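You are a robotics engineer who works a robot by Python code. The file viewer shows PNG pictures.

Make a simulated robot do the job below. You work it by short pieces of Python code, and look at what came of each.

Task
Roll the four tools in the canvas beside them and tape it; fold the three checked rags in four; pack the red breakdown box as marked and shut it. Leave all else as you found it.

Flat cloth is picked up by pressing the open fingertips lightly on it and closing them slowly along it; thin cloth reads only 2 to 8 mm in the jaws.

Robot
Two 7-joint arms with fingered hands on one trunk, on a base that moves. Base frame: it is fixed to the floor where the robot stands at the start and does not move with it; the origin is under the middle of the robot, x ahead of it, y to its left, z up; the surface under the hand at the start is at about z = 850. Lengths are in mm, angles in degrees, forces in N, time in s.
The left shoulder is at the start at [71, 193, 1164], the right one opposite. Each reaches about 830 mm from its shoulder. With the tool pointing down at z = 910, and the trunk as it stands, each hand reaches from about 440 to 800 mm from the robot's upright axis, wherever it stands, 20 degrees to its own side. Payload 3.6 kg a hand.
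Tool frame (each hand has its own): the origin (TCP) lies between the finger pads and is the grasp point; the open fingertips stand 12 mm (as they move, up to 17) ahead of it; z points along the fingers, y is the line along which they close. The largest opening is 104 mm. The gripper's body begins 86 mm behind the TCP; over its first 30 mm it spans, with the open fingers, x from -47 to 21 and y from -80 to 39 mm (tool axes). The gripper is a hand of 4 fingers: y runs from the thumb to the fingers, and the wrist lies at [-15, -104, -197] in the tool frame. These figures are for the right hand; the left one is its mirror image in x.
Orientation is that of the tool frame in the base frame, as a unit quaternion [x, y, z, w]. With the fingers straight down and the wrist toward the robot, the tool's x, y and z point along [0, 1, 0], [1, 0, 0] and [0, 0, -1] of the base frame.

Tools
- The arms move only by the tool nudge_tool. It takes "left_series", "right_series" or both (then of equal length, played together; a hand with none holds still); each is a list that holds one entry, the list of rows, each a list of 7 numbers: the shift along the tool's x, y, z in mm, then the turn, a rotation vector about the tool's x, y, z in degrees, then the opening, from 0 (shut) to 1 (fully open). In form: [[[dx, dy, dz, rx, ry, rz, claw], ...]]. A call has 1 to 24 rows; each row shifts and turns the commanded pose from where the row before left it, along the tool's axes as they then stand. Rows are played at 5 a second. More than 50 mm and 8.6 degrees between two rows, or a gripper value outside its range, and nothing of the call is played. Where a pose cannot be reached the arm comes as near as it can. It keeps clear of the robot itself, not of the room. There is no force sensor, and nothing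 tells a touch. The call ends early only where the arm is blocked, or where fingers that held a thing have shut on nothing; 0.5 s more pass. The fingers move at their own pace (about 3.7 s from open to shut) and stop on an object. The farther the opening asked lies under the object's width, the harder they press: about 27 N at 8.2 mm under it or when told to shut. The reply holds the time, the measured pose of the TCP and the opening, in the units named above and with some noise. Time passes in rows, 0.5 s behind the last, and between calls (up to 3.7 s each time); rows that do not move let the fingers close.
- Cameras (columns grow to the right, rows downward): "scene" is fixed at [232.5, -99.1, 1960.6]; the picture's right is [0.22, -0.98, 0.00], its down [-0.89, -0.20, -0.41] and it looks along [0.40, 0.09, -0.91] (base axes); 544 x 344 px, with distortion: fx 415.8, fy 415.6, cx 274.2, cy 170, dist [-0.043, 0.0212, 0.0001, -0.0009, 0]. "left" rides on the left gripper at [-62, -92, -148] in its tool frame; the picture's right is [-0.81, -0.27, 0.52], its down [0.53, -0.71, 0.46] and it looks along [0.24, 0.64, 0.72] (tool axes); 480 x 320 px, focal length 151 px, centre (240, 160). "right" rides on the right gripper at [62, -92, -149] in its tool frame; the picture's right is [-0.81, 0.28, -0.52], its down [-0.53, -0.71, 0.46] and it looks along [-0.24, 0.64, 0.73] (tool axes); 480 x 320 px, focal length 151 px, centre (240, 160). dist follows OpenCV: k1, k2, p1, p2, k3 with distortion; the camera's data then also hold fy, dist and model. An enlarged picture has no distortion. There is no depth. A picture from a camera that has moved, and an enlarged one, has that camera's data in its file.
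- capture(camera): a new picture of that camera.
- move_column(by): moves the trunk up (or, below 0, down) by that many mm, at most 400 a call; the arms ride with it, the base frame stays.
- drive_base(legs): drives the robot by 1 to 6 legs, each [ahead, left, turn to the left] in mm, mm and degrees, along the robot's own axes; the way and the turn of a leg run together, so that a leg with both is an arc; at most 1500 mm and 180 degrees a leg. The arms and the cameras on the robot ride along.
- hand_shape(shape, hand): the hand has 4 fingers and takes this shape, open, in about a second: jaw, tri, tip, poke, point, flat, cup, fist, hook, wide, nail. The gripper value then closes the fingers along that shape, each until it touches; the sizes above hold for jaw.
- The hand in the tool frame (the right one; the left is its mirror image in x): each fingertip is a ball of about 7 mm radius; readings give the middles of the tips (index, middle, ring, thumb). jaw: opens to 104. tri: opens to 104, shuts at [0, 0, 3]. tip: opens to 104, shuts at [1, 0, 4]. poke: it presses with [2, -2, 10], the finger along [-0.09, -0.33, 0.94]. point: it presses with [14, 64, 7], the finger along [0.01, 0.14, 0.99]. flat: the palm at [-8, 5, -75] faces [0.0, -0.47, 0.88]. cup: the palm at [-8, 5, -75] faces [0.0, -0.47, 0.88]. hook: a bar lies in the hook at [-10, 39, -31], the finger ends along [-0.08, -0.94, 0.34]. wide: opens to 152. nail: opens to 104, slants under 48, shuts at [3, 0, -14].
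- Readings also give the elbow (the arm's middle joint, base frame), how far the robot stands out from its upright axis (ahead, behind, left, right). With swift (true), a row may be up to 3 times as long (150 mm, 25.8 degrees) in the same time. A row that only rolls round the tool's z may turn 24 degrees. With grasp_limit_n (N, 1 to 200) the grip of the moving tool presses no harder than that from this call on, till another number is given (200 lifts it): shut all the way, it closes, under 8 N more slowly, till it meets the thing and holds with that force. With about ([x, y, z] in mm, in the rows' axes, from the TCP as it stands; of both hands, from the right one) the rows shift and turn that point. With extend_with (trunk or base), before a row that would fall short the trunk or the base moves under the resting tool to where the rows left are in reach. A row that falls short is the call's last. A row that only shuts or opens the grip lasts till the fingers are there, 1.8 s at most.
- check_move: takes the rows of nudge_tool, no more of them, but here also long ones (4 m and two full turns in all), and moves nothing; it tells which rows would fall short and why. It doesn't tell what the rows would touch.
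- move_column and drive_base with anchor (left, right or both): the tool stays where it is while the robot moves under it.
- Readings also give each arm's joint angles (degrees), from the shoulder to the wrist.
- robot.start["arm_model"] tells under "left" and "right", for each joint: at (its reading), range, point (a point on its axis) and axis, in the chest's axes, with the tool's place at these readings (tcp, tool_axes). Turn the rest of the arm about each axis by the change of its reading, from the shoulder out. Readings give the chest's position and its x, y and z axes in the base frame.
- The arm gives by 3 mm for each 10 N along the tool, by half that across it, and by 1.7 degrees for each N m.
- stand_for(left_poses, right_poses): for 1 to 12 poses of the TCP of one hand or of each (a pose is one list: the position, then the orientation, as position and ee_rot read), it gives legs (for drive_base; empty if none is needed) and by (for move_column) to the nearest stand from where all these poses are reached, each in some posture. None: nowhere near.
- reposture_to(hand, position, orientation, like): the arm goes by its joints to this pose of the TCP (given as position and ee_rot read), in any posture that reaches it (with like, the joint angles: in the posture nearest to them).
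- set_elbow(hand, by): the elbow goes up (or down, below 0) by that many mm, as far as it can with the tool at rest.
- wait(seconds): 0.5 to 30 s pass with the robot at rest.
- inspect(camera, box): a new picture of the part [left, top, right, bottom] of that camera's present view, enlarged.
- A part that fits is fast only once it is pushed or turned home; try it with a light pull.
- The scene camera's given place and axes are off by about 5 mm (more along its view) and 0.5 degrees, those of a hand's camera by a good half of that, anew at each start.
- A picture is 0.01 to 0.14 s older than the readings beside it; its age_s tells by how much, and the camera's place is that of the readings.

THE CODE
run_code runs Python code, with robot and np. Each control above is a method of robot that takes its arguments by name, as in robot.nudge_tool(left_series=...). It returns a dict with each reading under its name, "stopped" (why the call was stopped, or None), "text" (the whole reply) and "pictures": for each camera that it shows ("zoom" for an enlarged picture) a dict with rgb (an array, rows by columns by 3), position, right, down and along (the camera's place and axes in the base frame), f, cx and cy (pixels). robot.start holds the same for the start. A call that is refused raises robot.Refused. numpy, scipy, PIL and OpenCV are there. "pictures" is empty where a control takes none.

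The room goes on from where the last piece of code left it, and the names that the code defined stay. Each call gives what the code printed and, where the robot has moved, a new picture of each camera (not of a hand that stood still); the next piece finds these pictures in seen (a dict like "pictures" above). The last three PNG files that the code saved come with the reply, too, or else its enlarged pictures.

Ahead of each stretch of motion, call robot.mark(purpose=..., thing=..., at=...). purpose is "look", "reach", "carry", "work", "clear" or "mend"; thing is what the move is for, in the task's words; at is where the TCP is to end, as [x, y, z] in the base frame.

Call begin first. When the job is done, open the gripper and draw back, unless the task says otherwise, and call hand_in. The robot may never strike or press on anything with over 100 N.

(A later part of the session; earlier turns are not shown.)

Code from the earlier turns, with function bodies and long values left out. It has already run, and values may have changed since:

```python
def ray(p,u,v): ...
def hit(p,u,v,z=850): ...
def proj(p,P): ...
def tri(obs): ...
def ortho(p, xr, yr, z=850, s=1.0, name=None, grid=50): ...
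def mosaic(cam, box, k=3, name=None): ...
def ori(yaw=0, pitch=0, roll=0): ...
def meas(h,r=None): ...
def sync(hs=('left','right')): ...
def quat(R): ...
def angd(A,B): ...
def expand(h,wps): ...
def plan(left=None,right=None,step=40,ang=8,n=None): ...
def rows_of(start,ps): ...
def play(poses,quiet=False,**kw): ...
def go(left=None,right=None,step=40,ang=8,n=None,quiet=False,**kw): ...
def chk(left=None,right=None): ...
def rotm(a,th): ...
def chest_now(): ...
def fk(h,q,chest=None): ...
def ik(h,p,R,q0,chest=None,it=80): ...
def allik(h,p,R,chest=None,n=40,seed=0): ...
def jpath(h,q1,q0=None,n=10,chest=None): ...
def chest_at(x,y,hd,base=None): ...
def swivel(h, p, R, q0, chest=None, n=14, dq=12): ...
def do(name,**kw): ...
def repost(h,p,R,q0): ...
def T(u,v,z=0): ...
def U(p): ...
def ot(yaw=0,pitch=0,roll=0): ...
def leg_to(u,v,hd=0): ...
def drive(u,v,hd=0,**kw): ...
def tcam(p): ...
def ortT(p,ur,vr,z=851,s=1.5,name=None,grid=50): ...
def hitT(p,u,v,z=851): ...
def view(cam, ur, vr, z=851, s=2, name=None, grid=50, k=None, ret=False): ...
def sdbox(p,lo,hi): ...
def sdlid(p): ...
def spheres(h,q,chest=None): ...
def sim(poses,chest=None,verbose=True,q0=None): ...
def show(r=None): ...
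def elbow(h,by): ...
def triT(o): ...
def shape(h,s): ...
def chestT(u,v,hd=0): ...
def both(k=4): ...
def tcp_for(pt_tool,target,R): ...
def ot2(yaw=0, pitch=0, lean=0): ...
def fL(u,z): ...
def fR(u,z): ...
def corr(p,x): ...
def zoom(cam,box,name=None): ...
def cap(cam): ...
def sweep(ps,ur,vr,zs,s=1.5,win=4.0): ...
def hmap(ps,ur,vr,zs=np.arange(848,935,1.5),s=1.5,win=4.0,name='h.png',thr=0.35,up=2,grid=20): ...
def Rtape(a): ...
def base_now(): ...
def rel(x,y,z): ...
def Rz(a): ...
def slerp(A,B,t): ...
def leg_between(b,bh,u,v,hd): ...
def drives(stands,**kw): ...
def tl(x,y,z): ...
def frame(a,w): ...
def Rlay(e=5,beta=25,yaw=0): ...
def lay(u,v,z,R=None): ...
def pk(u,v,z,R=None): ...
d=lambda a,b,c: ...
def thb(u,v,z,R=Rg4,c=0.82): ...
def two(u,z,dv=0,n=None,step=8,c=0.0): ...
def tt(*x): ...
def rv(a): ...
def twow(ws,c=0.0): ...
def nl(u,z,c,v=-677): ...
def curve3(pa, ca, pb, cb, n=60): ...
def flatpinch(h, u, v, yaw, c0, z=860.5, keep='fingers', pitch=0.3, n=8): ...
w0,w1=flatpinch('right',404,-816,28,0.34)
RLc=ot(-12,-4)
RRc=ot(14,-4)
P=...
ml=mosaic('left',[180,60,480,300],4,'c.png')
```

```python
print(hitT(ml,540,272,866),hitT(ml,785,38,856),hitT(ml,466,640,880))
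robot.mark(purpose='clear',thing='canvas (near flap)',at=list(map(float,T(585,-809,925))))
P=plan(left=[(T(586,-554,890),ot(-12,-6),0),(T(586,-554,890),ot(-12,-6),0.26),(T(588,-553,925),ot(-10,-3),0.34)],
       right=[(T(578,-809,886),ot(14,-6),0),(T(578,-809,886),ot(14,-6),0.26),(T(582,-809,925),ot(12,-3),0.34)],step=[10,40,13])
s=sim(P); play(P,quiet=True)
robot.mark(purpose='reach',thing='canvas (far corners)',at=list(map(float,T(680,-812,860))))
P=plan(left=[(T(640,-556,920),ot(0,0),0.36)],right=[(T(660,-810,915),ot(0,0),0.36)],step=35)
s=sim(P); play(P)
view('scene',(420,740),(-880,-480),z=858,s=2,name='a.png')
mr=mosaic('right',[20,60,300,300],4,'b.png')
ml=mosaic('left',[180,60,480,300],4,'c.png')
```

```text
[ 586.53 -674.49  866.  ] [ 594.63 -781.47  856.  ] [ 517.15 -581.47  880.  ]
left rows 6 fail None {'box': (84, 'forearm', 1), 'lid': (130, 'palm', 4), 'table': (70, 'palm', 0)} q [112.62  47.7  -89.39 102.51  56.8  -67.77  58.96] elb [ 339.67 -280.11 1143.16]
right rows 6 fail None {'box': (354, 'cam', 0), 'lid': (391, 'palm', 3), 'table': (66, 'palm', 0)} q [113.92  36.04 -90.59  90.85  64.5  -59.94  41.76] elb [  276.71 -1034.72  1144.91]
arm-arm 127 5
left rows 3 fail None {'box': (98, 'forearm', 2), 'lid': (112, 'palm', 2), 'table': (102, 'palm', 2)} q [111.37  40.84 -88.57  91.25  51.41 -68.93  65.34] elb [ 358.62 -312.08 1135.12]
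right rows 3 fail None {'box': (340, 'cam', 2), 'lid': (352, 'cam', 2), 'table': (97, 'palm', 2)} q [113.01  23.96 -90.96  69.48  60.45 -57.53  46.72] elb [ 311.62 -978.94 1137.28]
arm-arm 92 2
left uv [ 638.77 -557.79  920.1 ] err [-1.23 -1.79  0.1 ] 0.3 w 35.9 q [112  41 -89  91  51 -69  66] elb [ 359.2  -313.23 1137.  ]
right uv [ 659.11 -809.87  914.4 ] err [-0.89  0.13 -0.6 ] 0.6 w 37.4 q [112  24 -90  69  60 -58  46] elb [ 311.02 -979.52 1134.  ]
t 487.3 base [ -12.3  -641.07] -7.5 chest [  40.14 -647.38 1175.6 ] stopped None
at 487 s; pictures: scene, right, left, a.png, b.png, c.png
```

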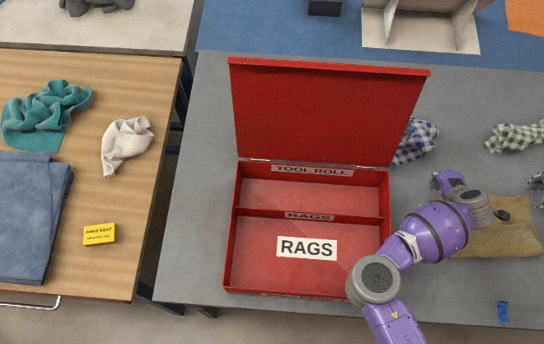

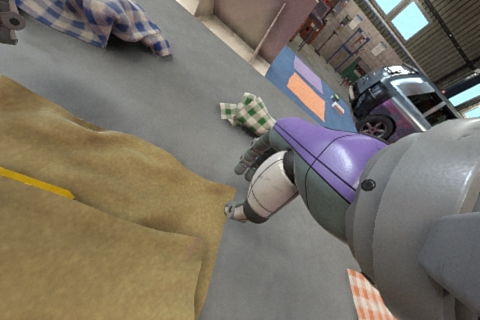

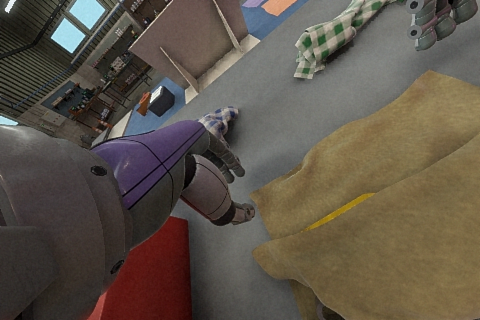

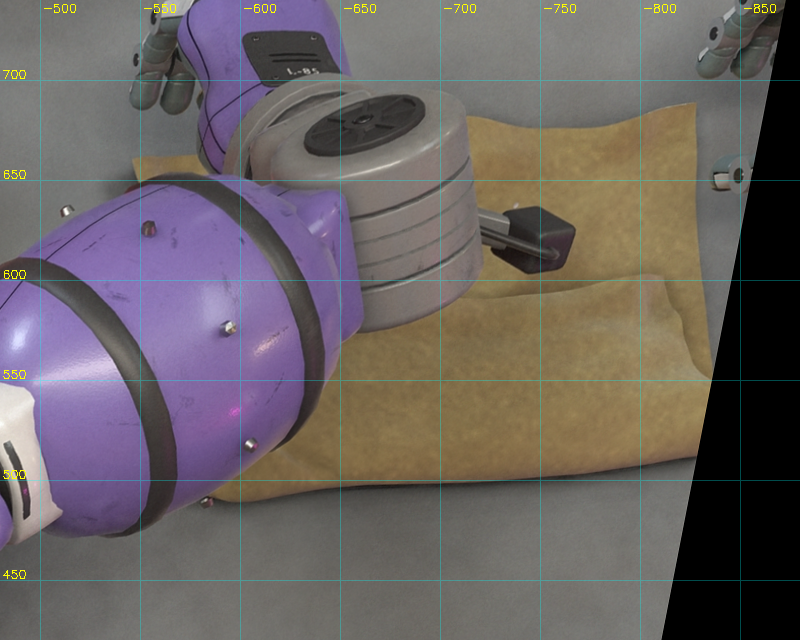

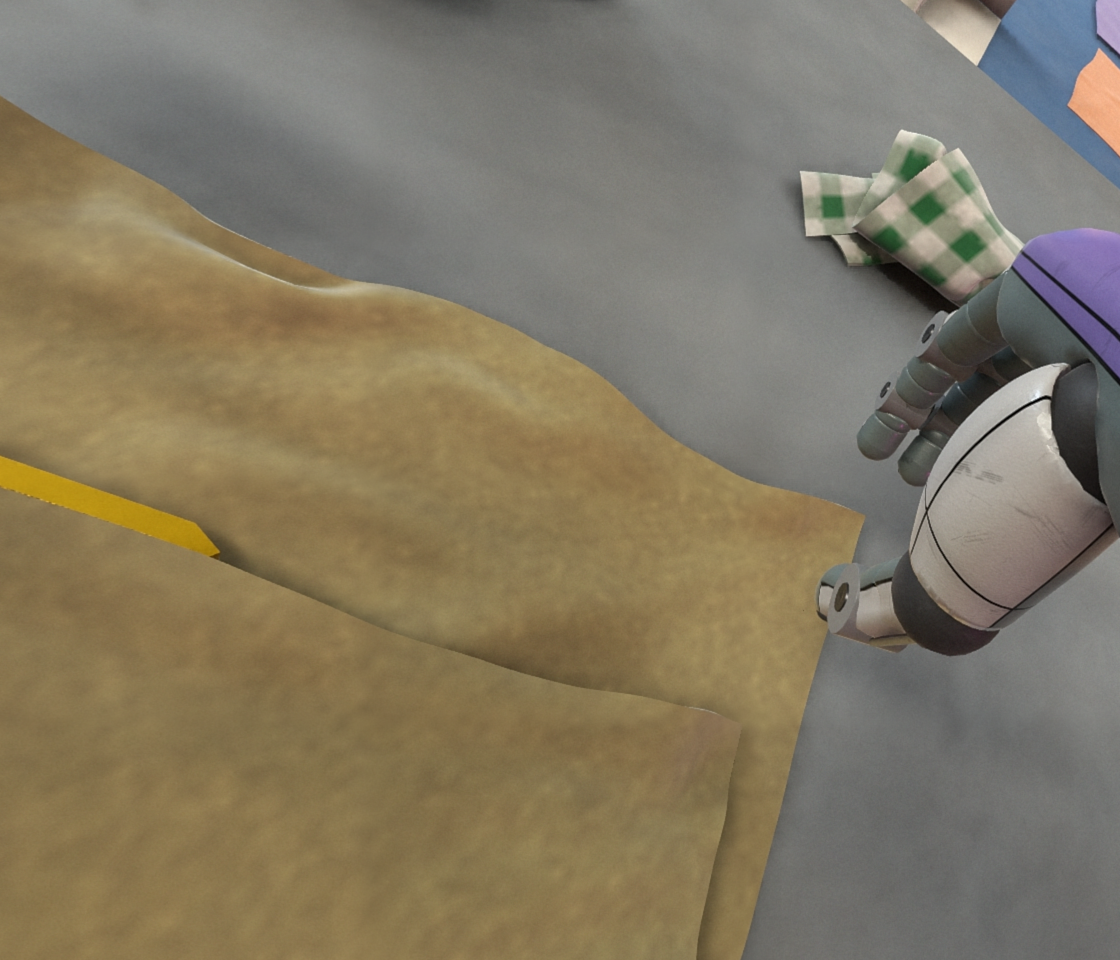

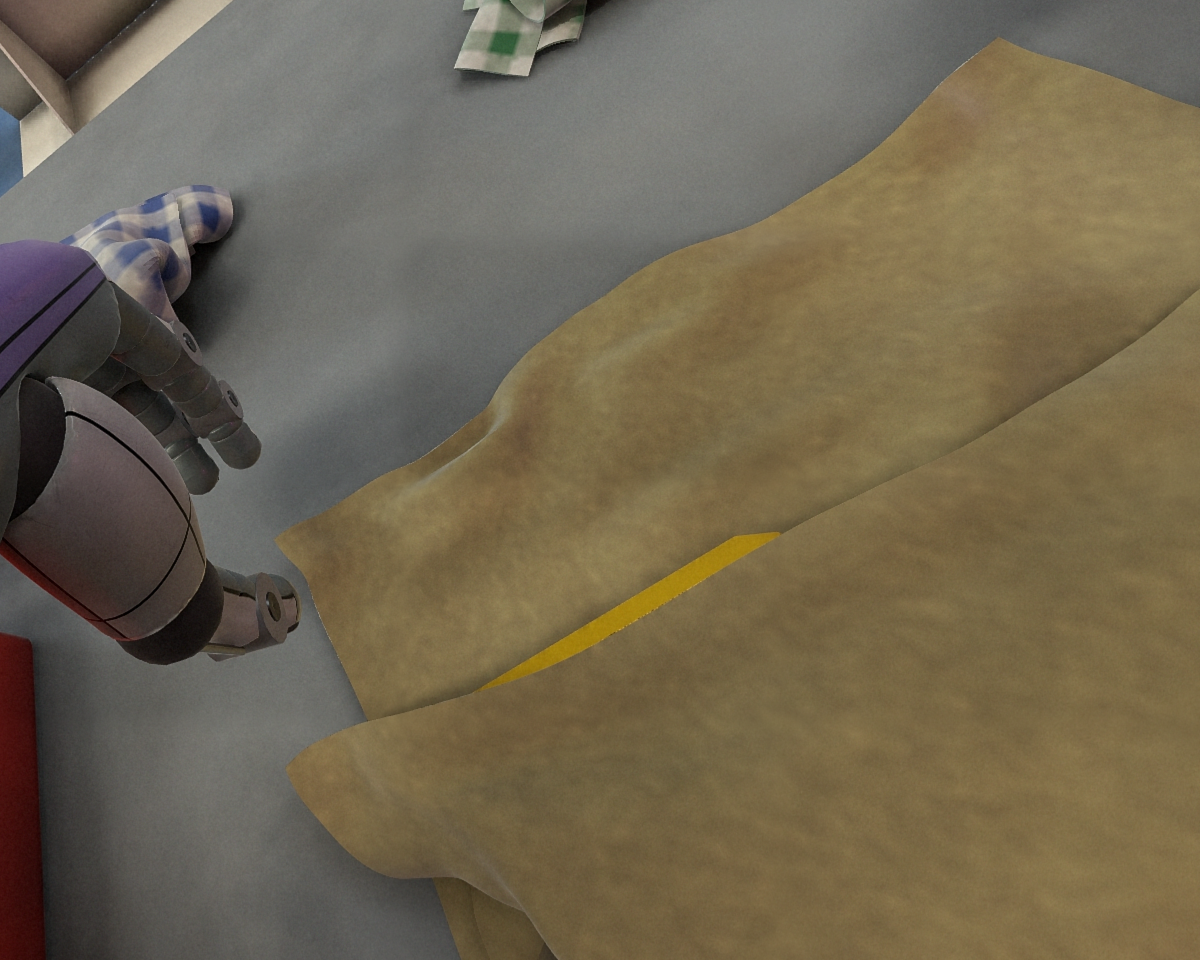

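```python
ms=mosaic('scene',[420,180,540,270],6,'a.png')
def scpx(u,v,z): return proj(ms,np.array([T(u,v,z)]))[0]
a=scpx(660.5,-546,858);b=scpx(688.5,-827.5,858);print(a,b)
print('FL',triT([(ml,275,540),(ms,a[0],a[1])]))
print('FR',triT([(ml,999,38),(mr,864,515),(ms,b[0],b[1])]), triT([(ml,999,38),(mr,864,515)]))
for z in (852,860,868): print(z,hitT(ml,287,770,z+10),hitT(mr,740,722,z))
mr2=mosaic('right',[0,40,120,160],6,'b.png')
```

```text
[ 68.98 105.02] [667.6   88.43]
FL (array([ 657.81, -543.75,  863.4 ]), array([0.6, 0.6]))
FR (array([ 686.75, -826.03,  861.37]), array([1.1, 0.7, 0.8])) (array([ 686.13, -825.93,  862.08]), array([0.8, 0.8]))
852 [ 583.22 -520.57  862.  ] [ 604.83 -813.91  852.  ]
860 [ 581.77 -524.46  870.  ] [ 603.41 -811.46  860.  ]
868 [ 580.32 -528.36  878.  ] [ 601.99 -809.01  868.  ]
at 487 s; pictures: a.png, b.png
```

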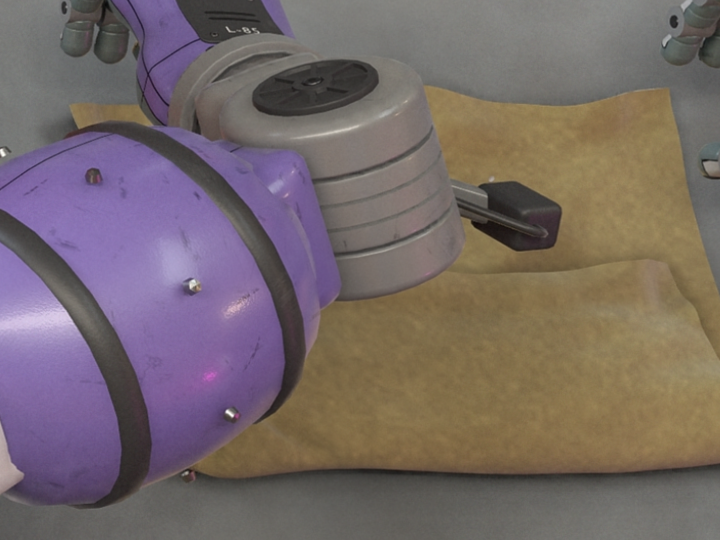

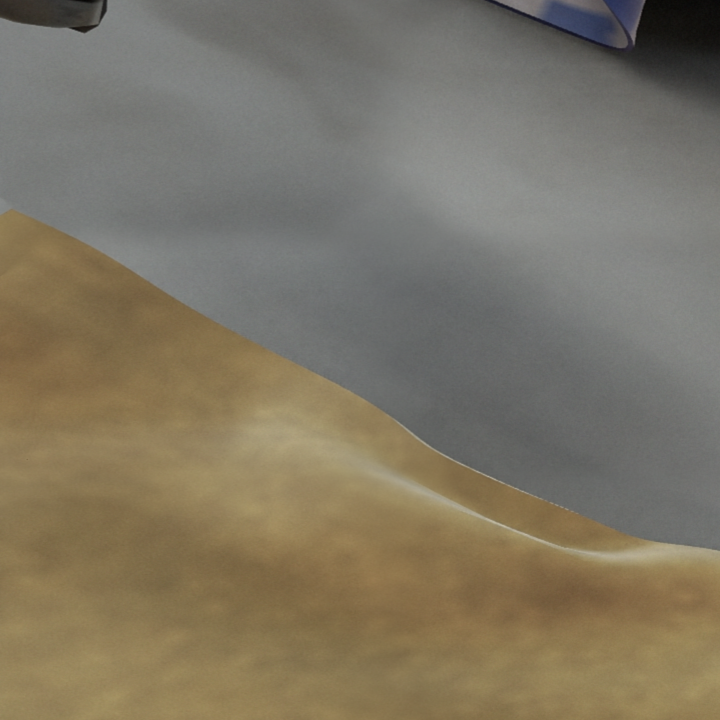

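```python
l0,l1=flatpinch('left',647.5,-556,4,0.30,z=860.5,keep='thumb')
r0,r1=flatpinch('right',675,-813,-6,0.29,z=860.5,keep='thumb')
P=plan(left=[(T(648,-556,880),l0[1],0.30),l0],right=[(T(675.5,-813,880),r0[1],0.29),r0],step=[20,7])
s=sim(P); play(P,grasp_limit_n=18)
mr=mosaic('right',[165,120,285,245],6,'b.png')
ml=mosaic('left',[195,120,315,245],6,'c.png')
```

```text
left rows 6 fail None {'box': (59, 'forearm', 5), 'lid': (111, 'palm', 1), 'table': (43, 'palm', 5)} q [105.98  37.67 -91.29  85.92  45.11 -65.02  71.75] elb [ 361.85 -327.22 1109.01]
right rows 6 fail None {'box': (324, 'cam', 5), 'lid': (335, 'cam', 5), 'table': (43, 'palm', 5)} q [107.46  18.96 -91.63  60.42  54.52 -54.13  52.19] elb [ 318.4  -953.58 1108.  ]
arm-arm 81 3
left uv [ 646.76 -557.79  862.2 ] err [-0.74 -1.79  1.7 ] 0.1 w 32.5 q [106  37 -92  86  45 -65  72] elb [ 362.89 -328.96 1111.  ]
right uv [ 674.39 -812.48  862.8 ] err [-0.61  0.52  2.3 ] 0.2 w 30.9 q [108  19 -92  60  56 -54  52] elb [ 319.02 -953.42 1111.  ]
t 488.9 base [ -12.4  -641.05] -7.5 chest [  39.07 -647.12 1176.3 ] stopped None
at 489 s; pictures: scene, right, left, b.png, c.png
```

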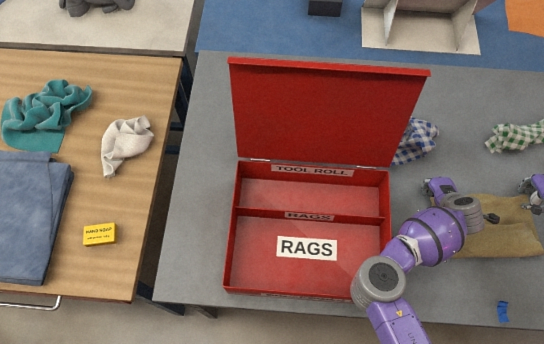

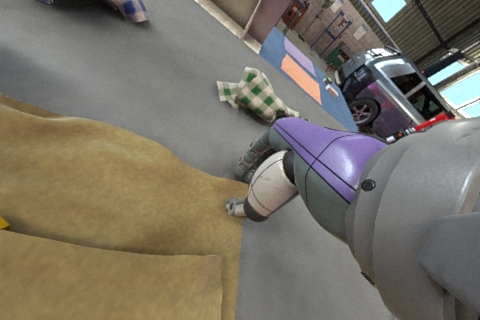

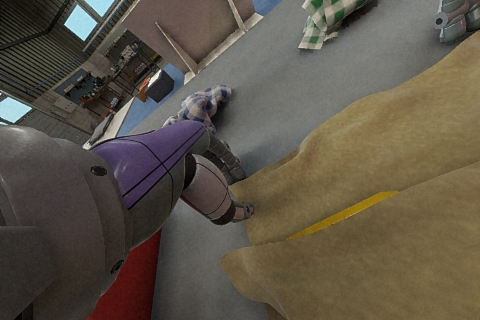

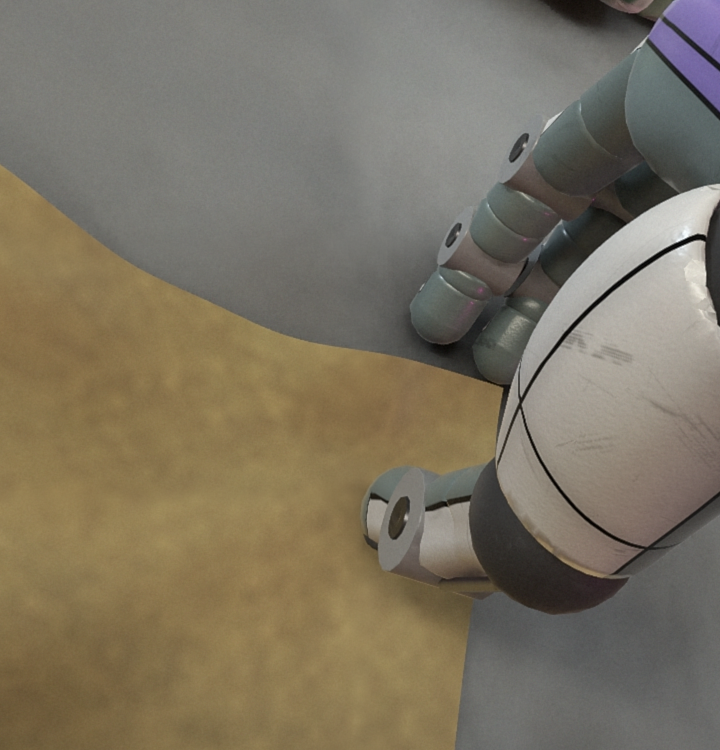

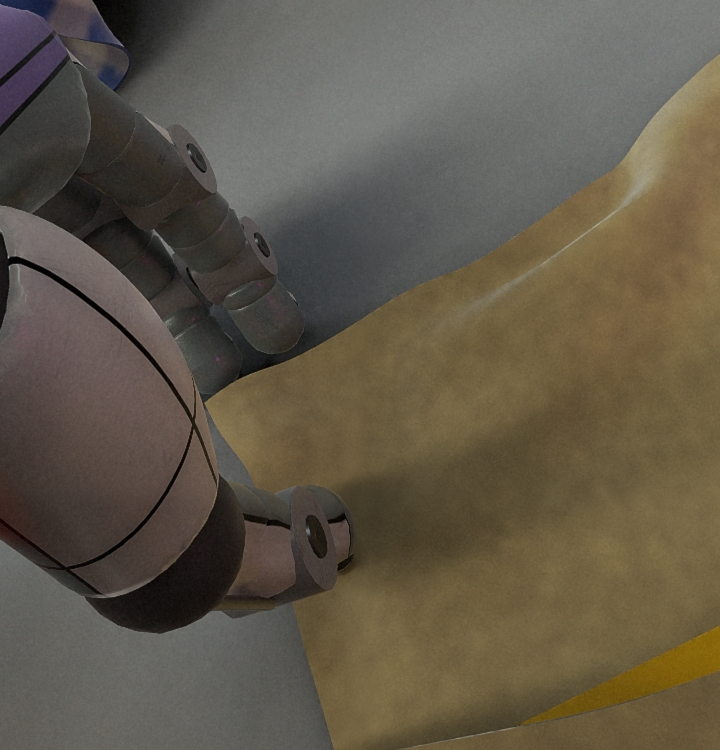

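```python
go(left=[l1],right=[r1],n=7,quiet=True,grasp_limit_n=18)
go(left=[(l1[0]+d(0,0,2),l1[1],0.0),(T(629,-556,880),ot(0,0),0.0)],right=[(r1[0]+d(0,0,2),r1[1],0.0),(T(655,-812,880),ot(-2,0),0.0)],n=[2,2])
mr=mosaic('right',[145,120,285,245],6,'b.png')
ml=mosaic('left',[195,120,335,245],6,'c.png')
```

```text
left uv [ 628.46 -557.75  880.2 ] err [-0.54 -1.75  0.2 ] 0.2 w 4.2 q [108  41 -91  92  47 -66  69] elb [ 355.39 -311.65 1119.  ]
right uv [ 653.87 -811.7   879.3 ] err [-1.13  0.3  -0.7 ] 0.4 w 0.0 q [109  24 -92  70  55 -56  52] elb [ 307.91 -980.06 1119.  ]
t 492.3 base [ -12.4  -641.05] -7.5 chest [  39.96 -647.25 1176.2 ] stopped None
at 493 s; pictures: scene, right, left, b.png, c.png
```

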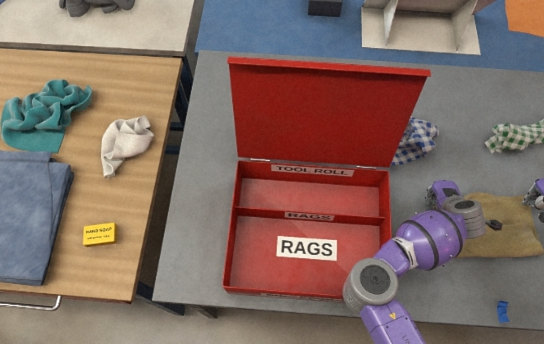

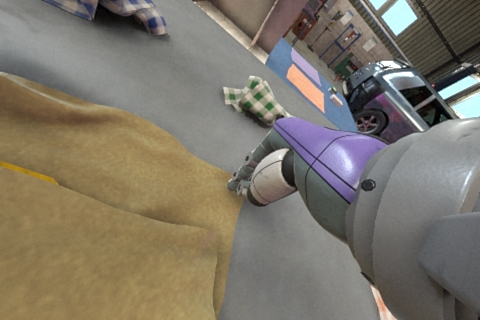

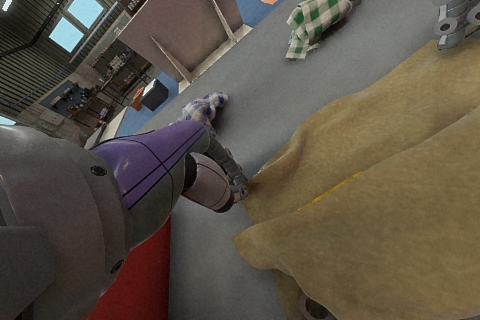

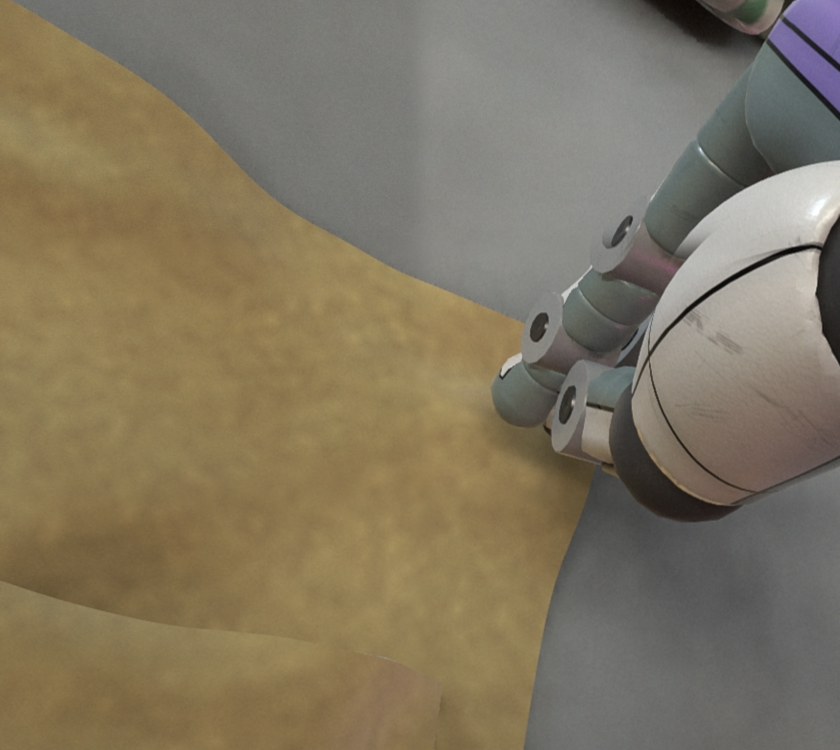

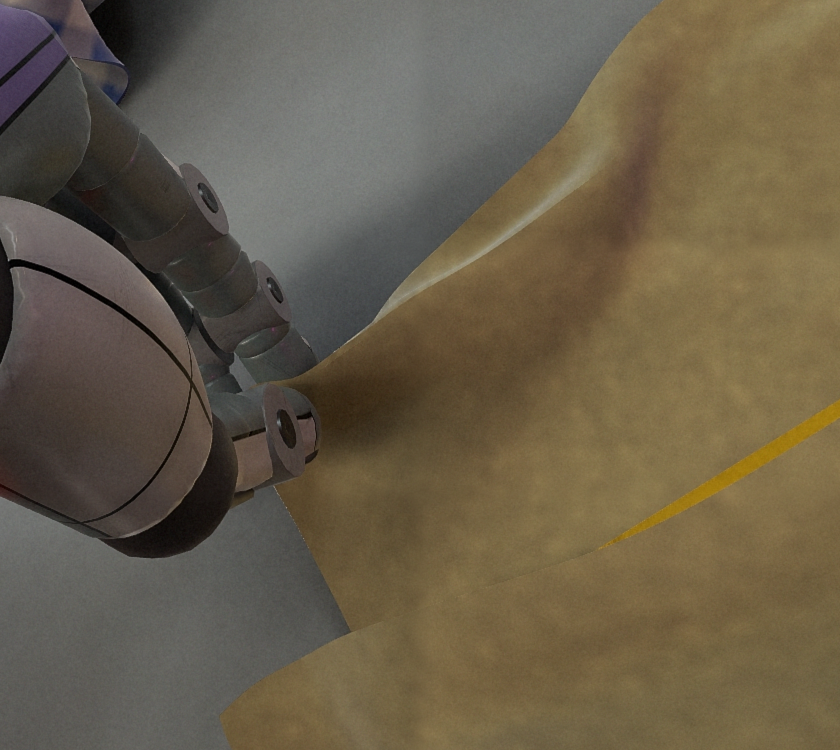

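```python
view('right',(580,740),(-880,-720),z=853,s=5,name='b.png',grid=20)
view('scene',(580,740),(-880,-720),z=853,s=5,name='a.png',grid=20)
ml=mosaic('left',[380,10,480,100],6,'c.png')
```

```text
at 493 s; pictures: b.png, a.png, c.png
```

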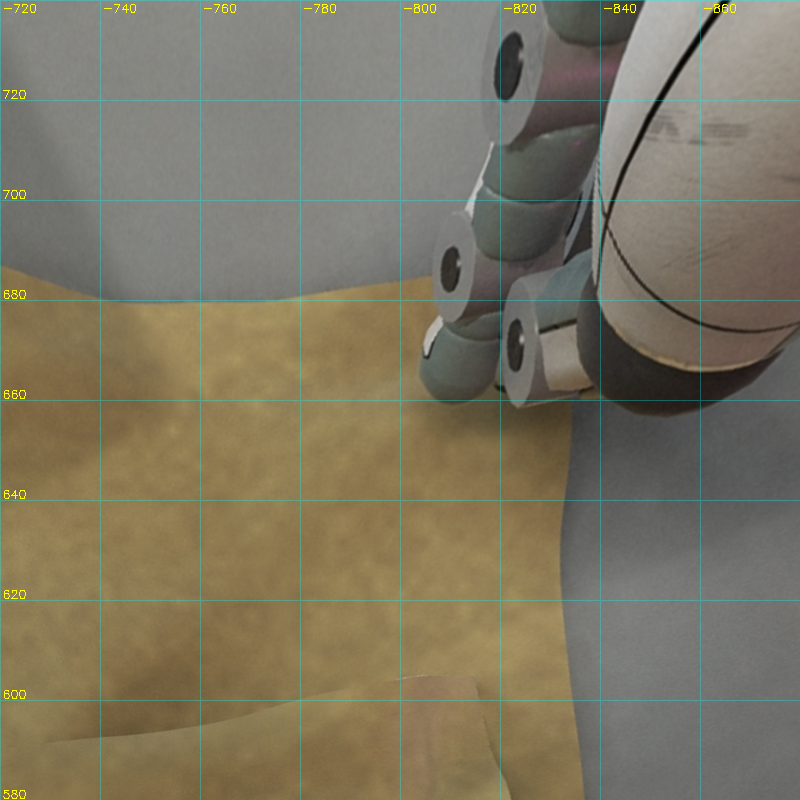

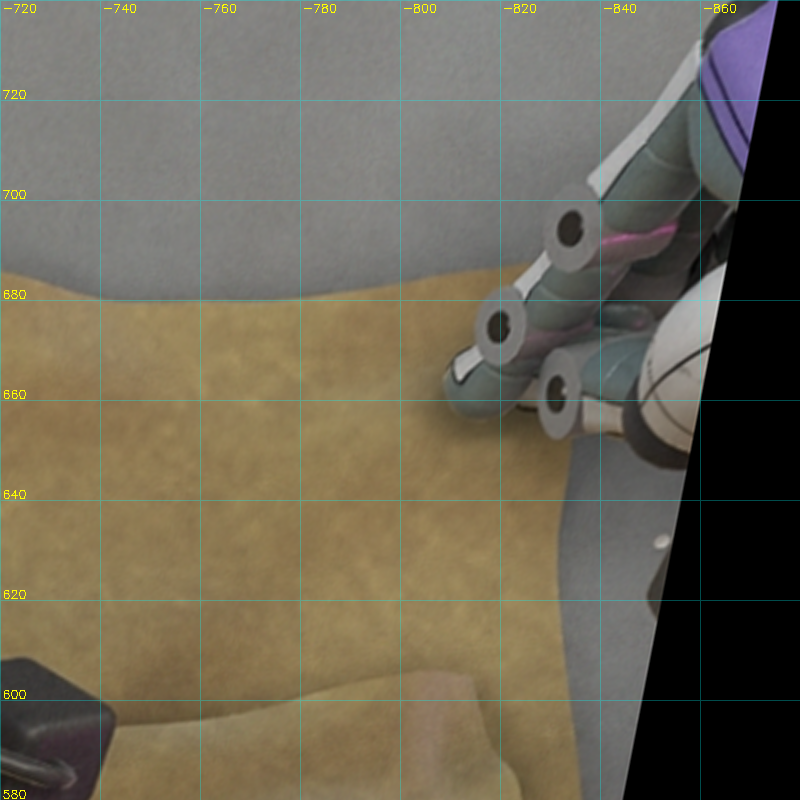

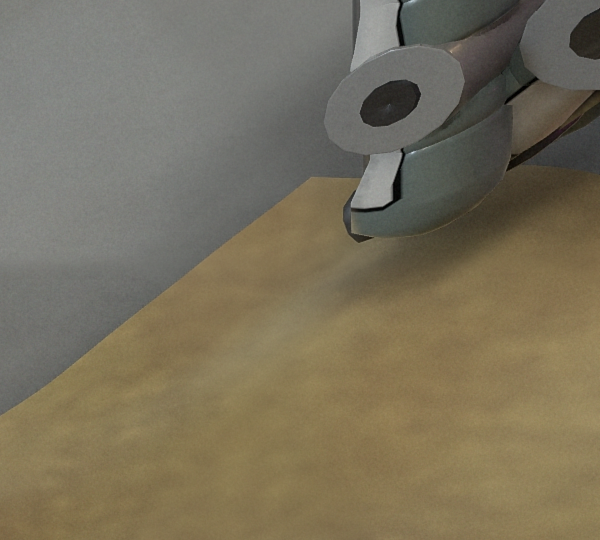

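```python
print(hitT(ml,311,177,853))
robot.mark(purpose='mend',thing='canvas (far right corner)',at=list(map(float,T(666,-810,860))))
r0,r1=flatpinch('right',666,-810.5,43,0.33,z=860,keep='mid')
P=plan(right=[(T(666,-810.5,880),r0[1],0.33),r0],step=[20,7],ang=12)
s=sim(P); play(P,grasp_limit_n=18,quiet=True)
mr=mosaic('right',[145,120,285,245],6,'b.png')
go(right=[r1],n=8,quiet=True,grasp_limit_n=18)
go(right=[(r1[0]+d(0,0,2),r1[1],0.0),(T(658,-812,878),ot(38,0),0.0)],n=[2,2])
mr=mosaic('right',[145,120,285,245],6,'a.png')
ml=mosaic('left',[380,0,480,100],6,'c.png')
```

```text
[ 686.69 -829.56  853.  ]
right rows 7 fail None {'box': (350, 'cam', 0), 'lid': (370, 'cam', 0), 'table': (42, 'palm', 6)} q [104.13  17.95 -80.87  42.67  97.69 -50.77 -34.58] elb [ 317.54 -948.25 1096.6 ]
arm-arm 107 0
Traceback (most recent call last):
  File "code213", line 5, in <module>
    s=sim(P); play(P,grasp_limit_n=18,quiet=True)
              ~~~~^^^^^^^^^^^^^^^^^^^^^^^^^^^^^^^
  File "code8", line 62, in play
    r=robot.nudge_tool(**args,**kw); ST['last']=r
Refused: row 1 steps farther than a row can; nothing moved
at 493 s; pictures: scene
```

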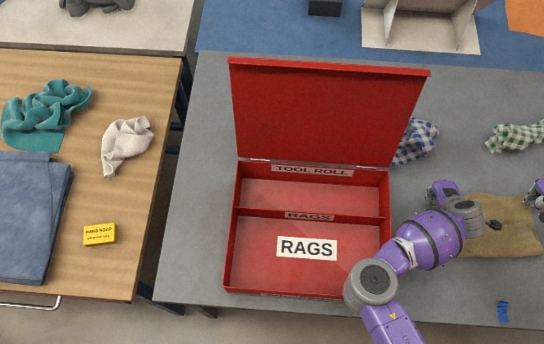

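```python
r0,r1=flatpinch('right',666,-809.5,40,0.33,z=860,keep='mid')
P=plan(right=[(T(666,-809.5,880),r0[1],0.33),r0],step=[20,7],ang=8.5)
s=sim(P); play(P,grasp_limit_n=18)
mr=mosaic('right',[145,120,285,245],6,'b.png')
go(right=[r1],n=8,quiet=True,grasp_limit_n=18)
go(right=[(r1[0]+d(0,0,2),r1[1],0.0),(T(658,-812,878),ot(36,0),0.0)],n=[2,2])
mr=mosaic('right',[145,120,285,245],6,'a.png')
ml=mosaic('left',[380,0,480,100],6,'c.png')
```

```text
right rows 8 fail None {'box': (345, 'cam', 0), 'lid': (364, 'cam', 0), 'table': (42, 'palm', 7)} q [104.18  19.02 -81.84  45.71  94.89 -49.09 -28.38] elb [ 315.47 -953.67 1096.73]
arm-arm 102 0
left uv [ 627.85 -557.76  880.7 ] err [-1.15 -1.76  0.7 ] 0.2 w 4.2 q [108  41 -91  92  47 -66  69] elb [ 355.39 -311.65 1118.  ]
right uv [ 664.56 -809.27  863.  ] err [-1.44  0.23  3.  ] 0.4 w 35.7 q [104  19 -80  46  94 -50 -28] elb [ 314.61 -955.79 1095.  ]
t 495.4 base [ -12.4  -641.05] -7.5 chest [  39.17 -647.13 1175.5 ] stopped None
left uv [ 628.56 -557.76  880.2 ] err [-0.44 -1.76  0.2 ] 0.2 w 4.2 q [108  41 -91  92  47 -66  69] elb [ 355.39 -311.65 1118.  ]
right uv [ 656.41 -811.68  877.7 ] err [-1.59  0.32 -0.3 ] 0.1 w 7.3 q [106  24 -83  56  89 -49 -16] elb [ 307.37 -976.95 1104.  ]
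t 499.4 base [ -12.4  -641.05] -7.5 chest [  40.17 -647.18 1175.4 ] stopped None
at 500 s; pictures: scene, right, b.png, a.png, c.png
```

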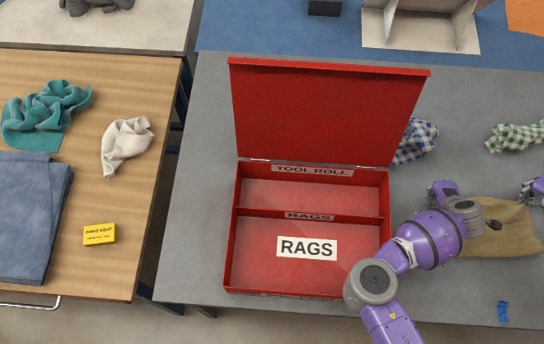

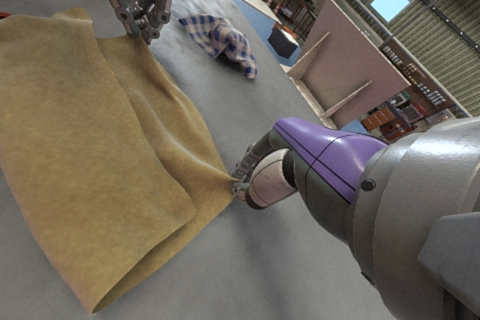

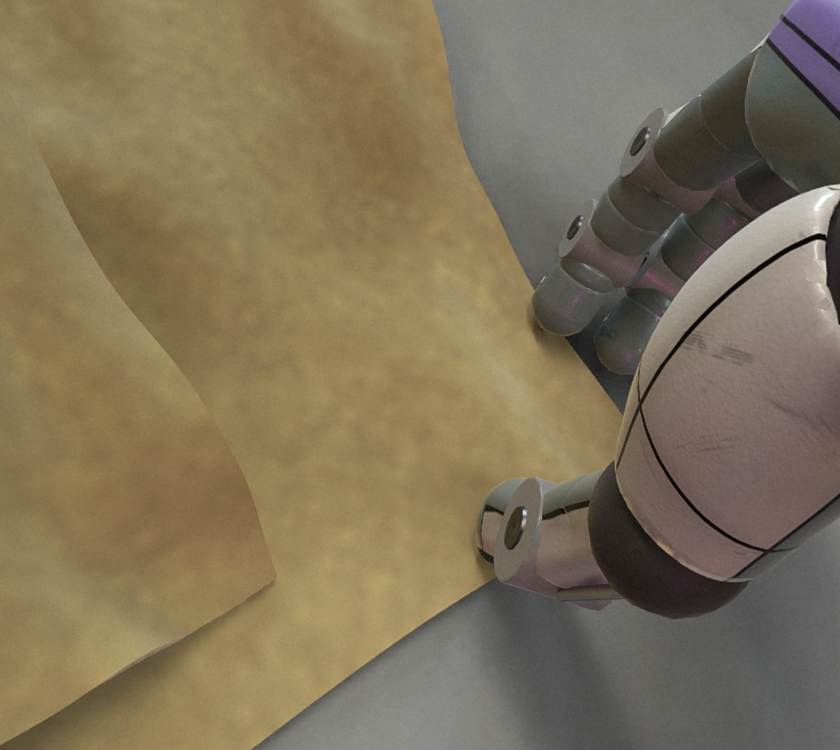

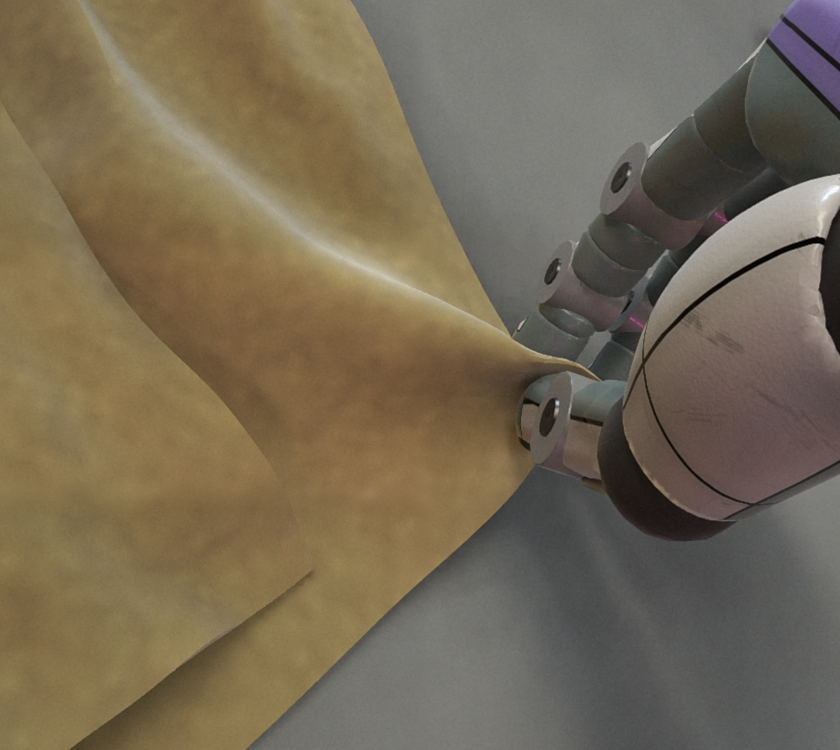

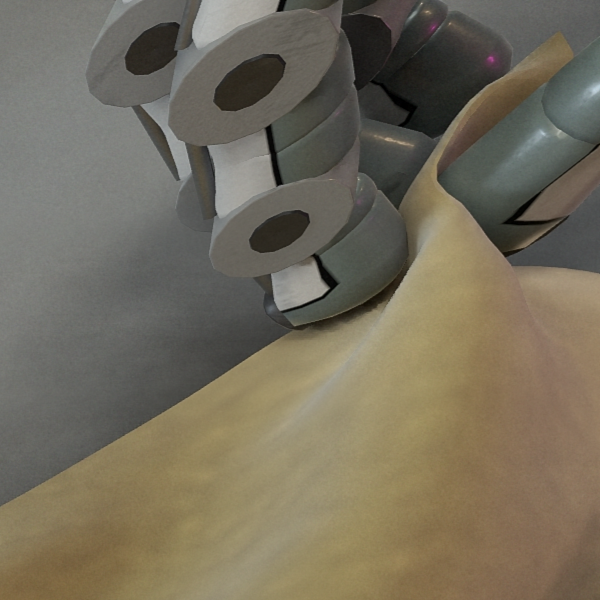

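```python
robot.mark(purpose='work',thing='canvas (roll far flap over)',at=list(map(float,T(550,-812,895))))
P=plan(left=[(T(615,-555,900),ot(-2,4),0),(T(590,-554,915),ot(-4,12),0),(T(563,-554,912),ot(-6,20),0),(T(540,-554,898),ot(-6,26),0)],
       right=[(T(638,-812,905),rv(5)@ot(29,0),0),(T(605,-813,925),rv(13)@ot(21,0),0),(T(575,-813,919),rv(21)@ot(14,0),0),(T(550,-813,896),rv(27)@ot(10,0),0)],step=9)
s=sim(P)
play(P,grasp_limit_n=18)
view('scene',(420,740),(-880,-480),z=872,s=2,name='a.png')
mr=mosaic('right',[0,60,300,300],4,'b.png')
ml=mosaic('left',[180,30,480,280],4,'c.png')
```

```text
left rows 17 fail None {'box': (28, 'forearm', 16), 'lid': (117, 'palm', 0), 'table': (67, 'palm', 0)} q [ 97.17  55.61 -95.13 127.92   1.76 -73.61  93.1 ] elb [ 299.54 -244.5  1091.23]
right rows 17 fail None {'box': (348, 'cam', 16), 'lid': (380, 'palm', 0), 'table': (67, 'palm', 0)} q [ 89.13  48.43 -81.89 116.28   6.06 -55.25  70.64] elb [  203.28 -1079.65  1058.02]
arm-arm 128 16
left uv [ 538.79 -555.51  898.1 ] err [-1.21 -1.51  0.1 ] 0.1 w 4.2 q [ 98  55 -96 128   2 -74  94] elb [ 301.63 -245.87 1093.  ]
right uv [ 548.55 -813.27  896.7 ] err [-1.45 -0.27  0.7 ] 0.3 w 7.3 q [ 90  49 -84 117   6 -55  72] elb [  203.55 -1081.6   1063.  ]
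t 503.4 base [ -12.4  -641.05] -7.5 chest [  39.98 -647.15 1175.7 ] stopped None
at 504 s; pictures: scene, right, left, a.png, b.png, c.png
```

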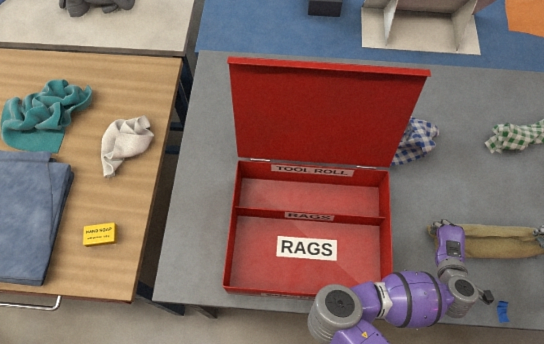

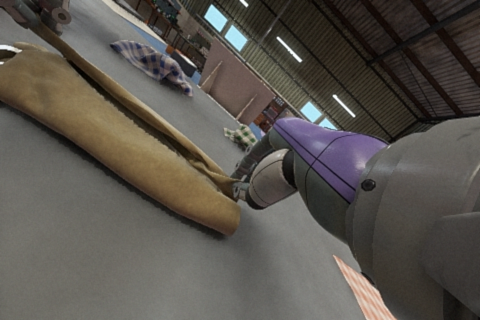

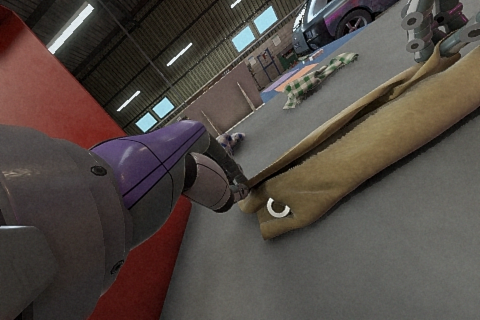

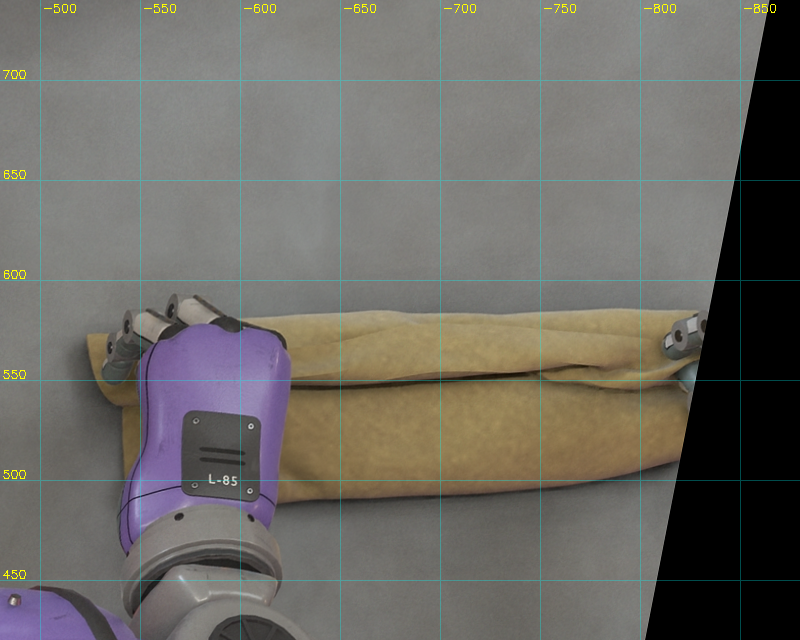

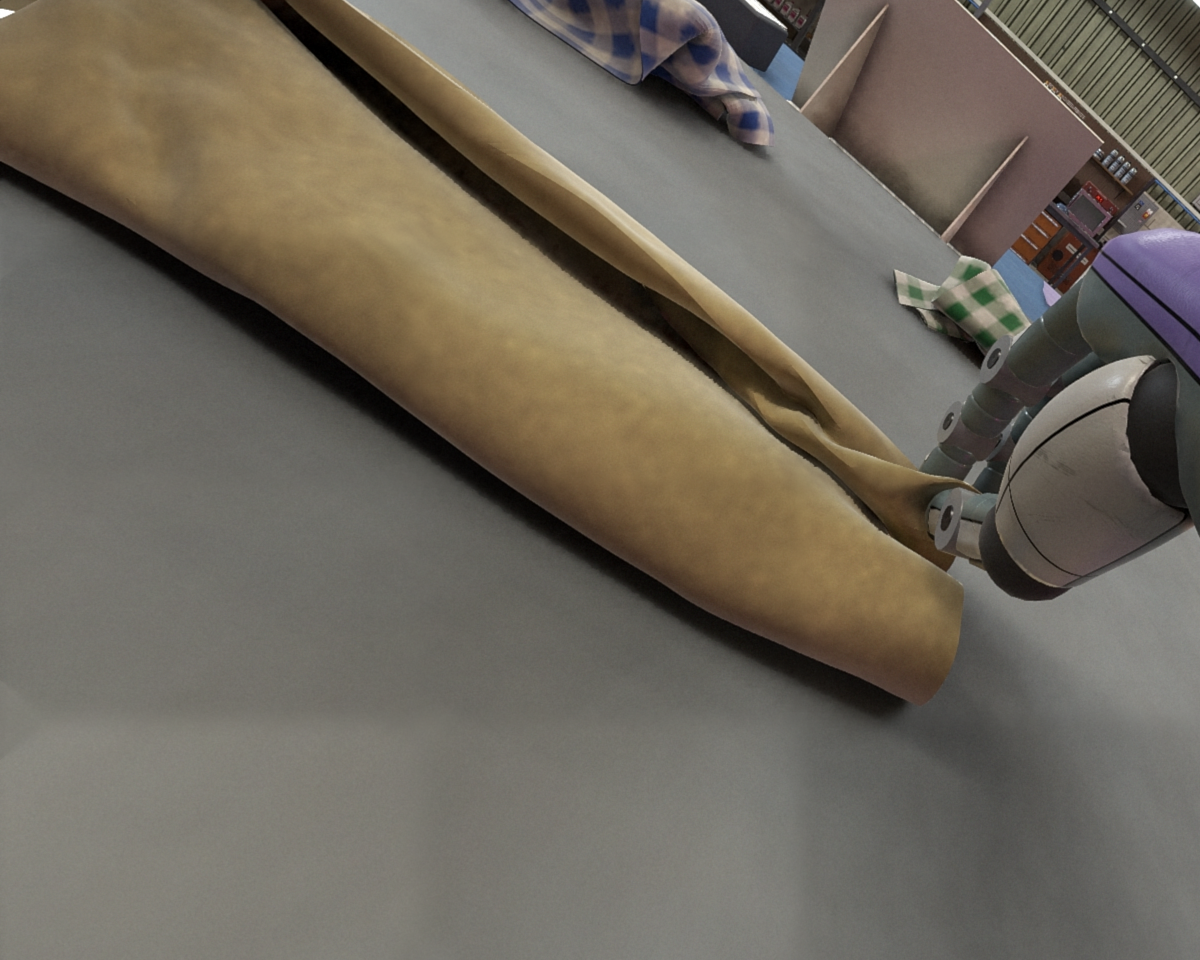

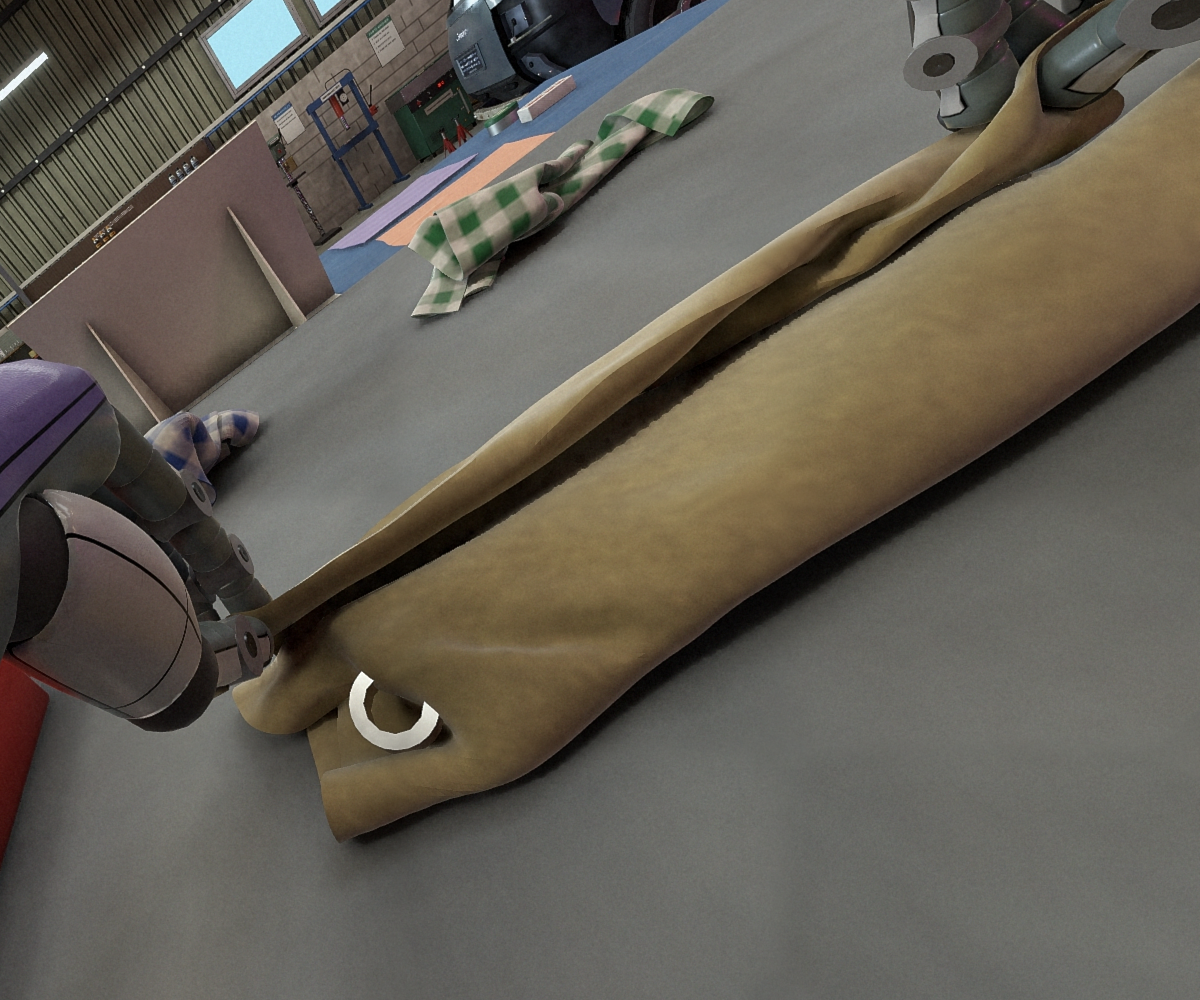

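```python
RLf=ot(-6,26);RRf=rv(30)@ot(8,0)
P=plan(left=[(T(528,-554,894),RLf,0)],right=[(T(536,-813,889),RRf,0)],step=4)
s=sim(P);play(P,grasp_limit_n=18)
view('scene',(420,740),(-880,-480),z=872,s=2,name='a.png')
mr=mosaic('right',[0,60,300,300],4,'b.png')
ml=mosaic('left',[180,30,480,280],4,'c.png')
```

```text
left rows 4 fail None {'box': (27, 'forearm', 3), 'lid': (182, 'palm', 0), 'table': (76, 'palm', 3)} q [ 96.99  55.91 -96.82 129.79   0.15 -75.17  94.53] elb [ 297.77 -243.16 1090.79]
right rows 4 fail None {'box': (344, 'cam', 3), 'lid': (417, 'palm', 0), 'table': (71, 'palm', 3)} q [ 86.09  49.51 -83.13 119.22  -2.67 -57.46  76.93] elb [  192.92 -1082.52  1049.46]
arm-arm 125 3
left uv [ 527.08 -555.36  893.6 ] err [-0.92 -1.36 -0.4 ] 0.1 w 4.2 q [ 97  56 -96 130   0 -76  94] elb [ 297.82 -244.28 1089.  ]
right uv [ 535.04 -813.05  888.8 ] err [-0.96 -0.05 -0.2 ] 0.1 w 7.3 q [ 86  50 -83 119  -3 -58  77] elb [  192.38 -1081.93  1048.  ]
t 505.0 base [ -12.4  -641.05] -7.5 chest [  40.06 -647.27 1175.7 ] stopped None
at 505 s; pictures: scene, right, left, a.png, b.png, c.png
```

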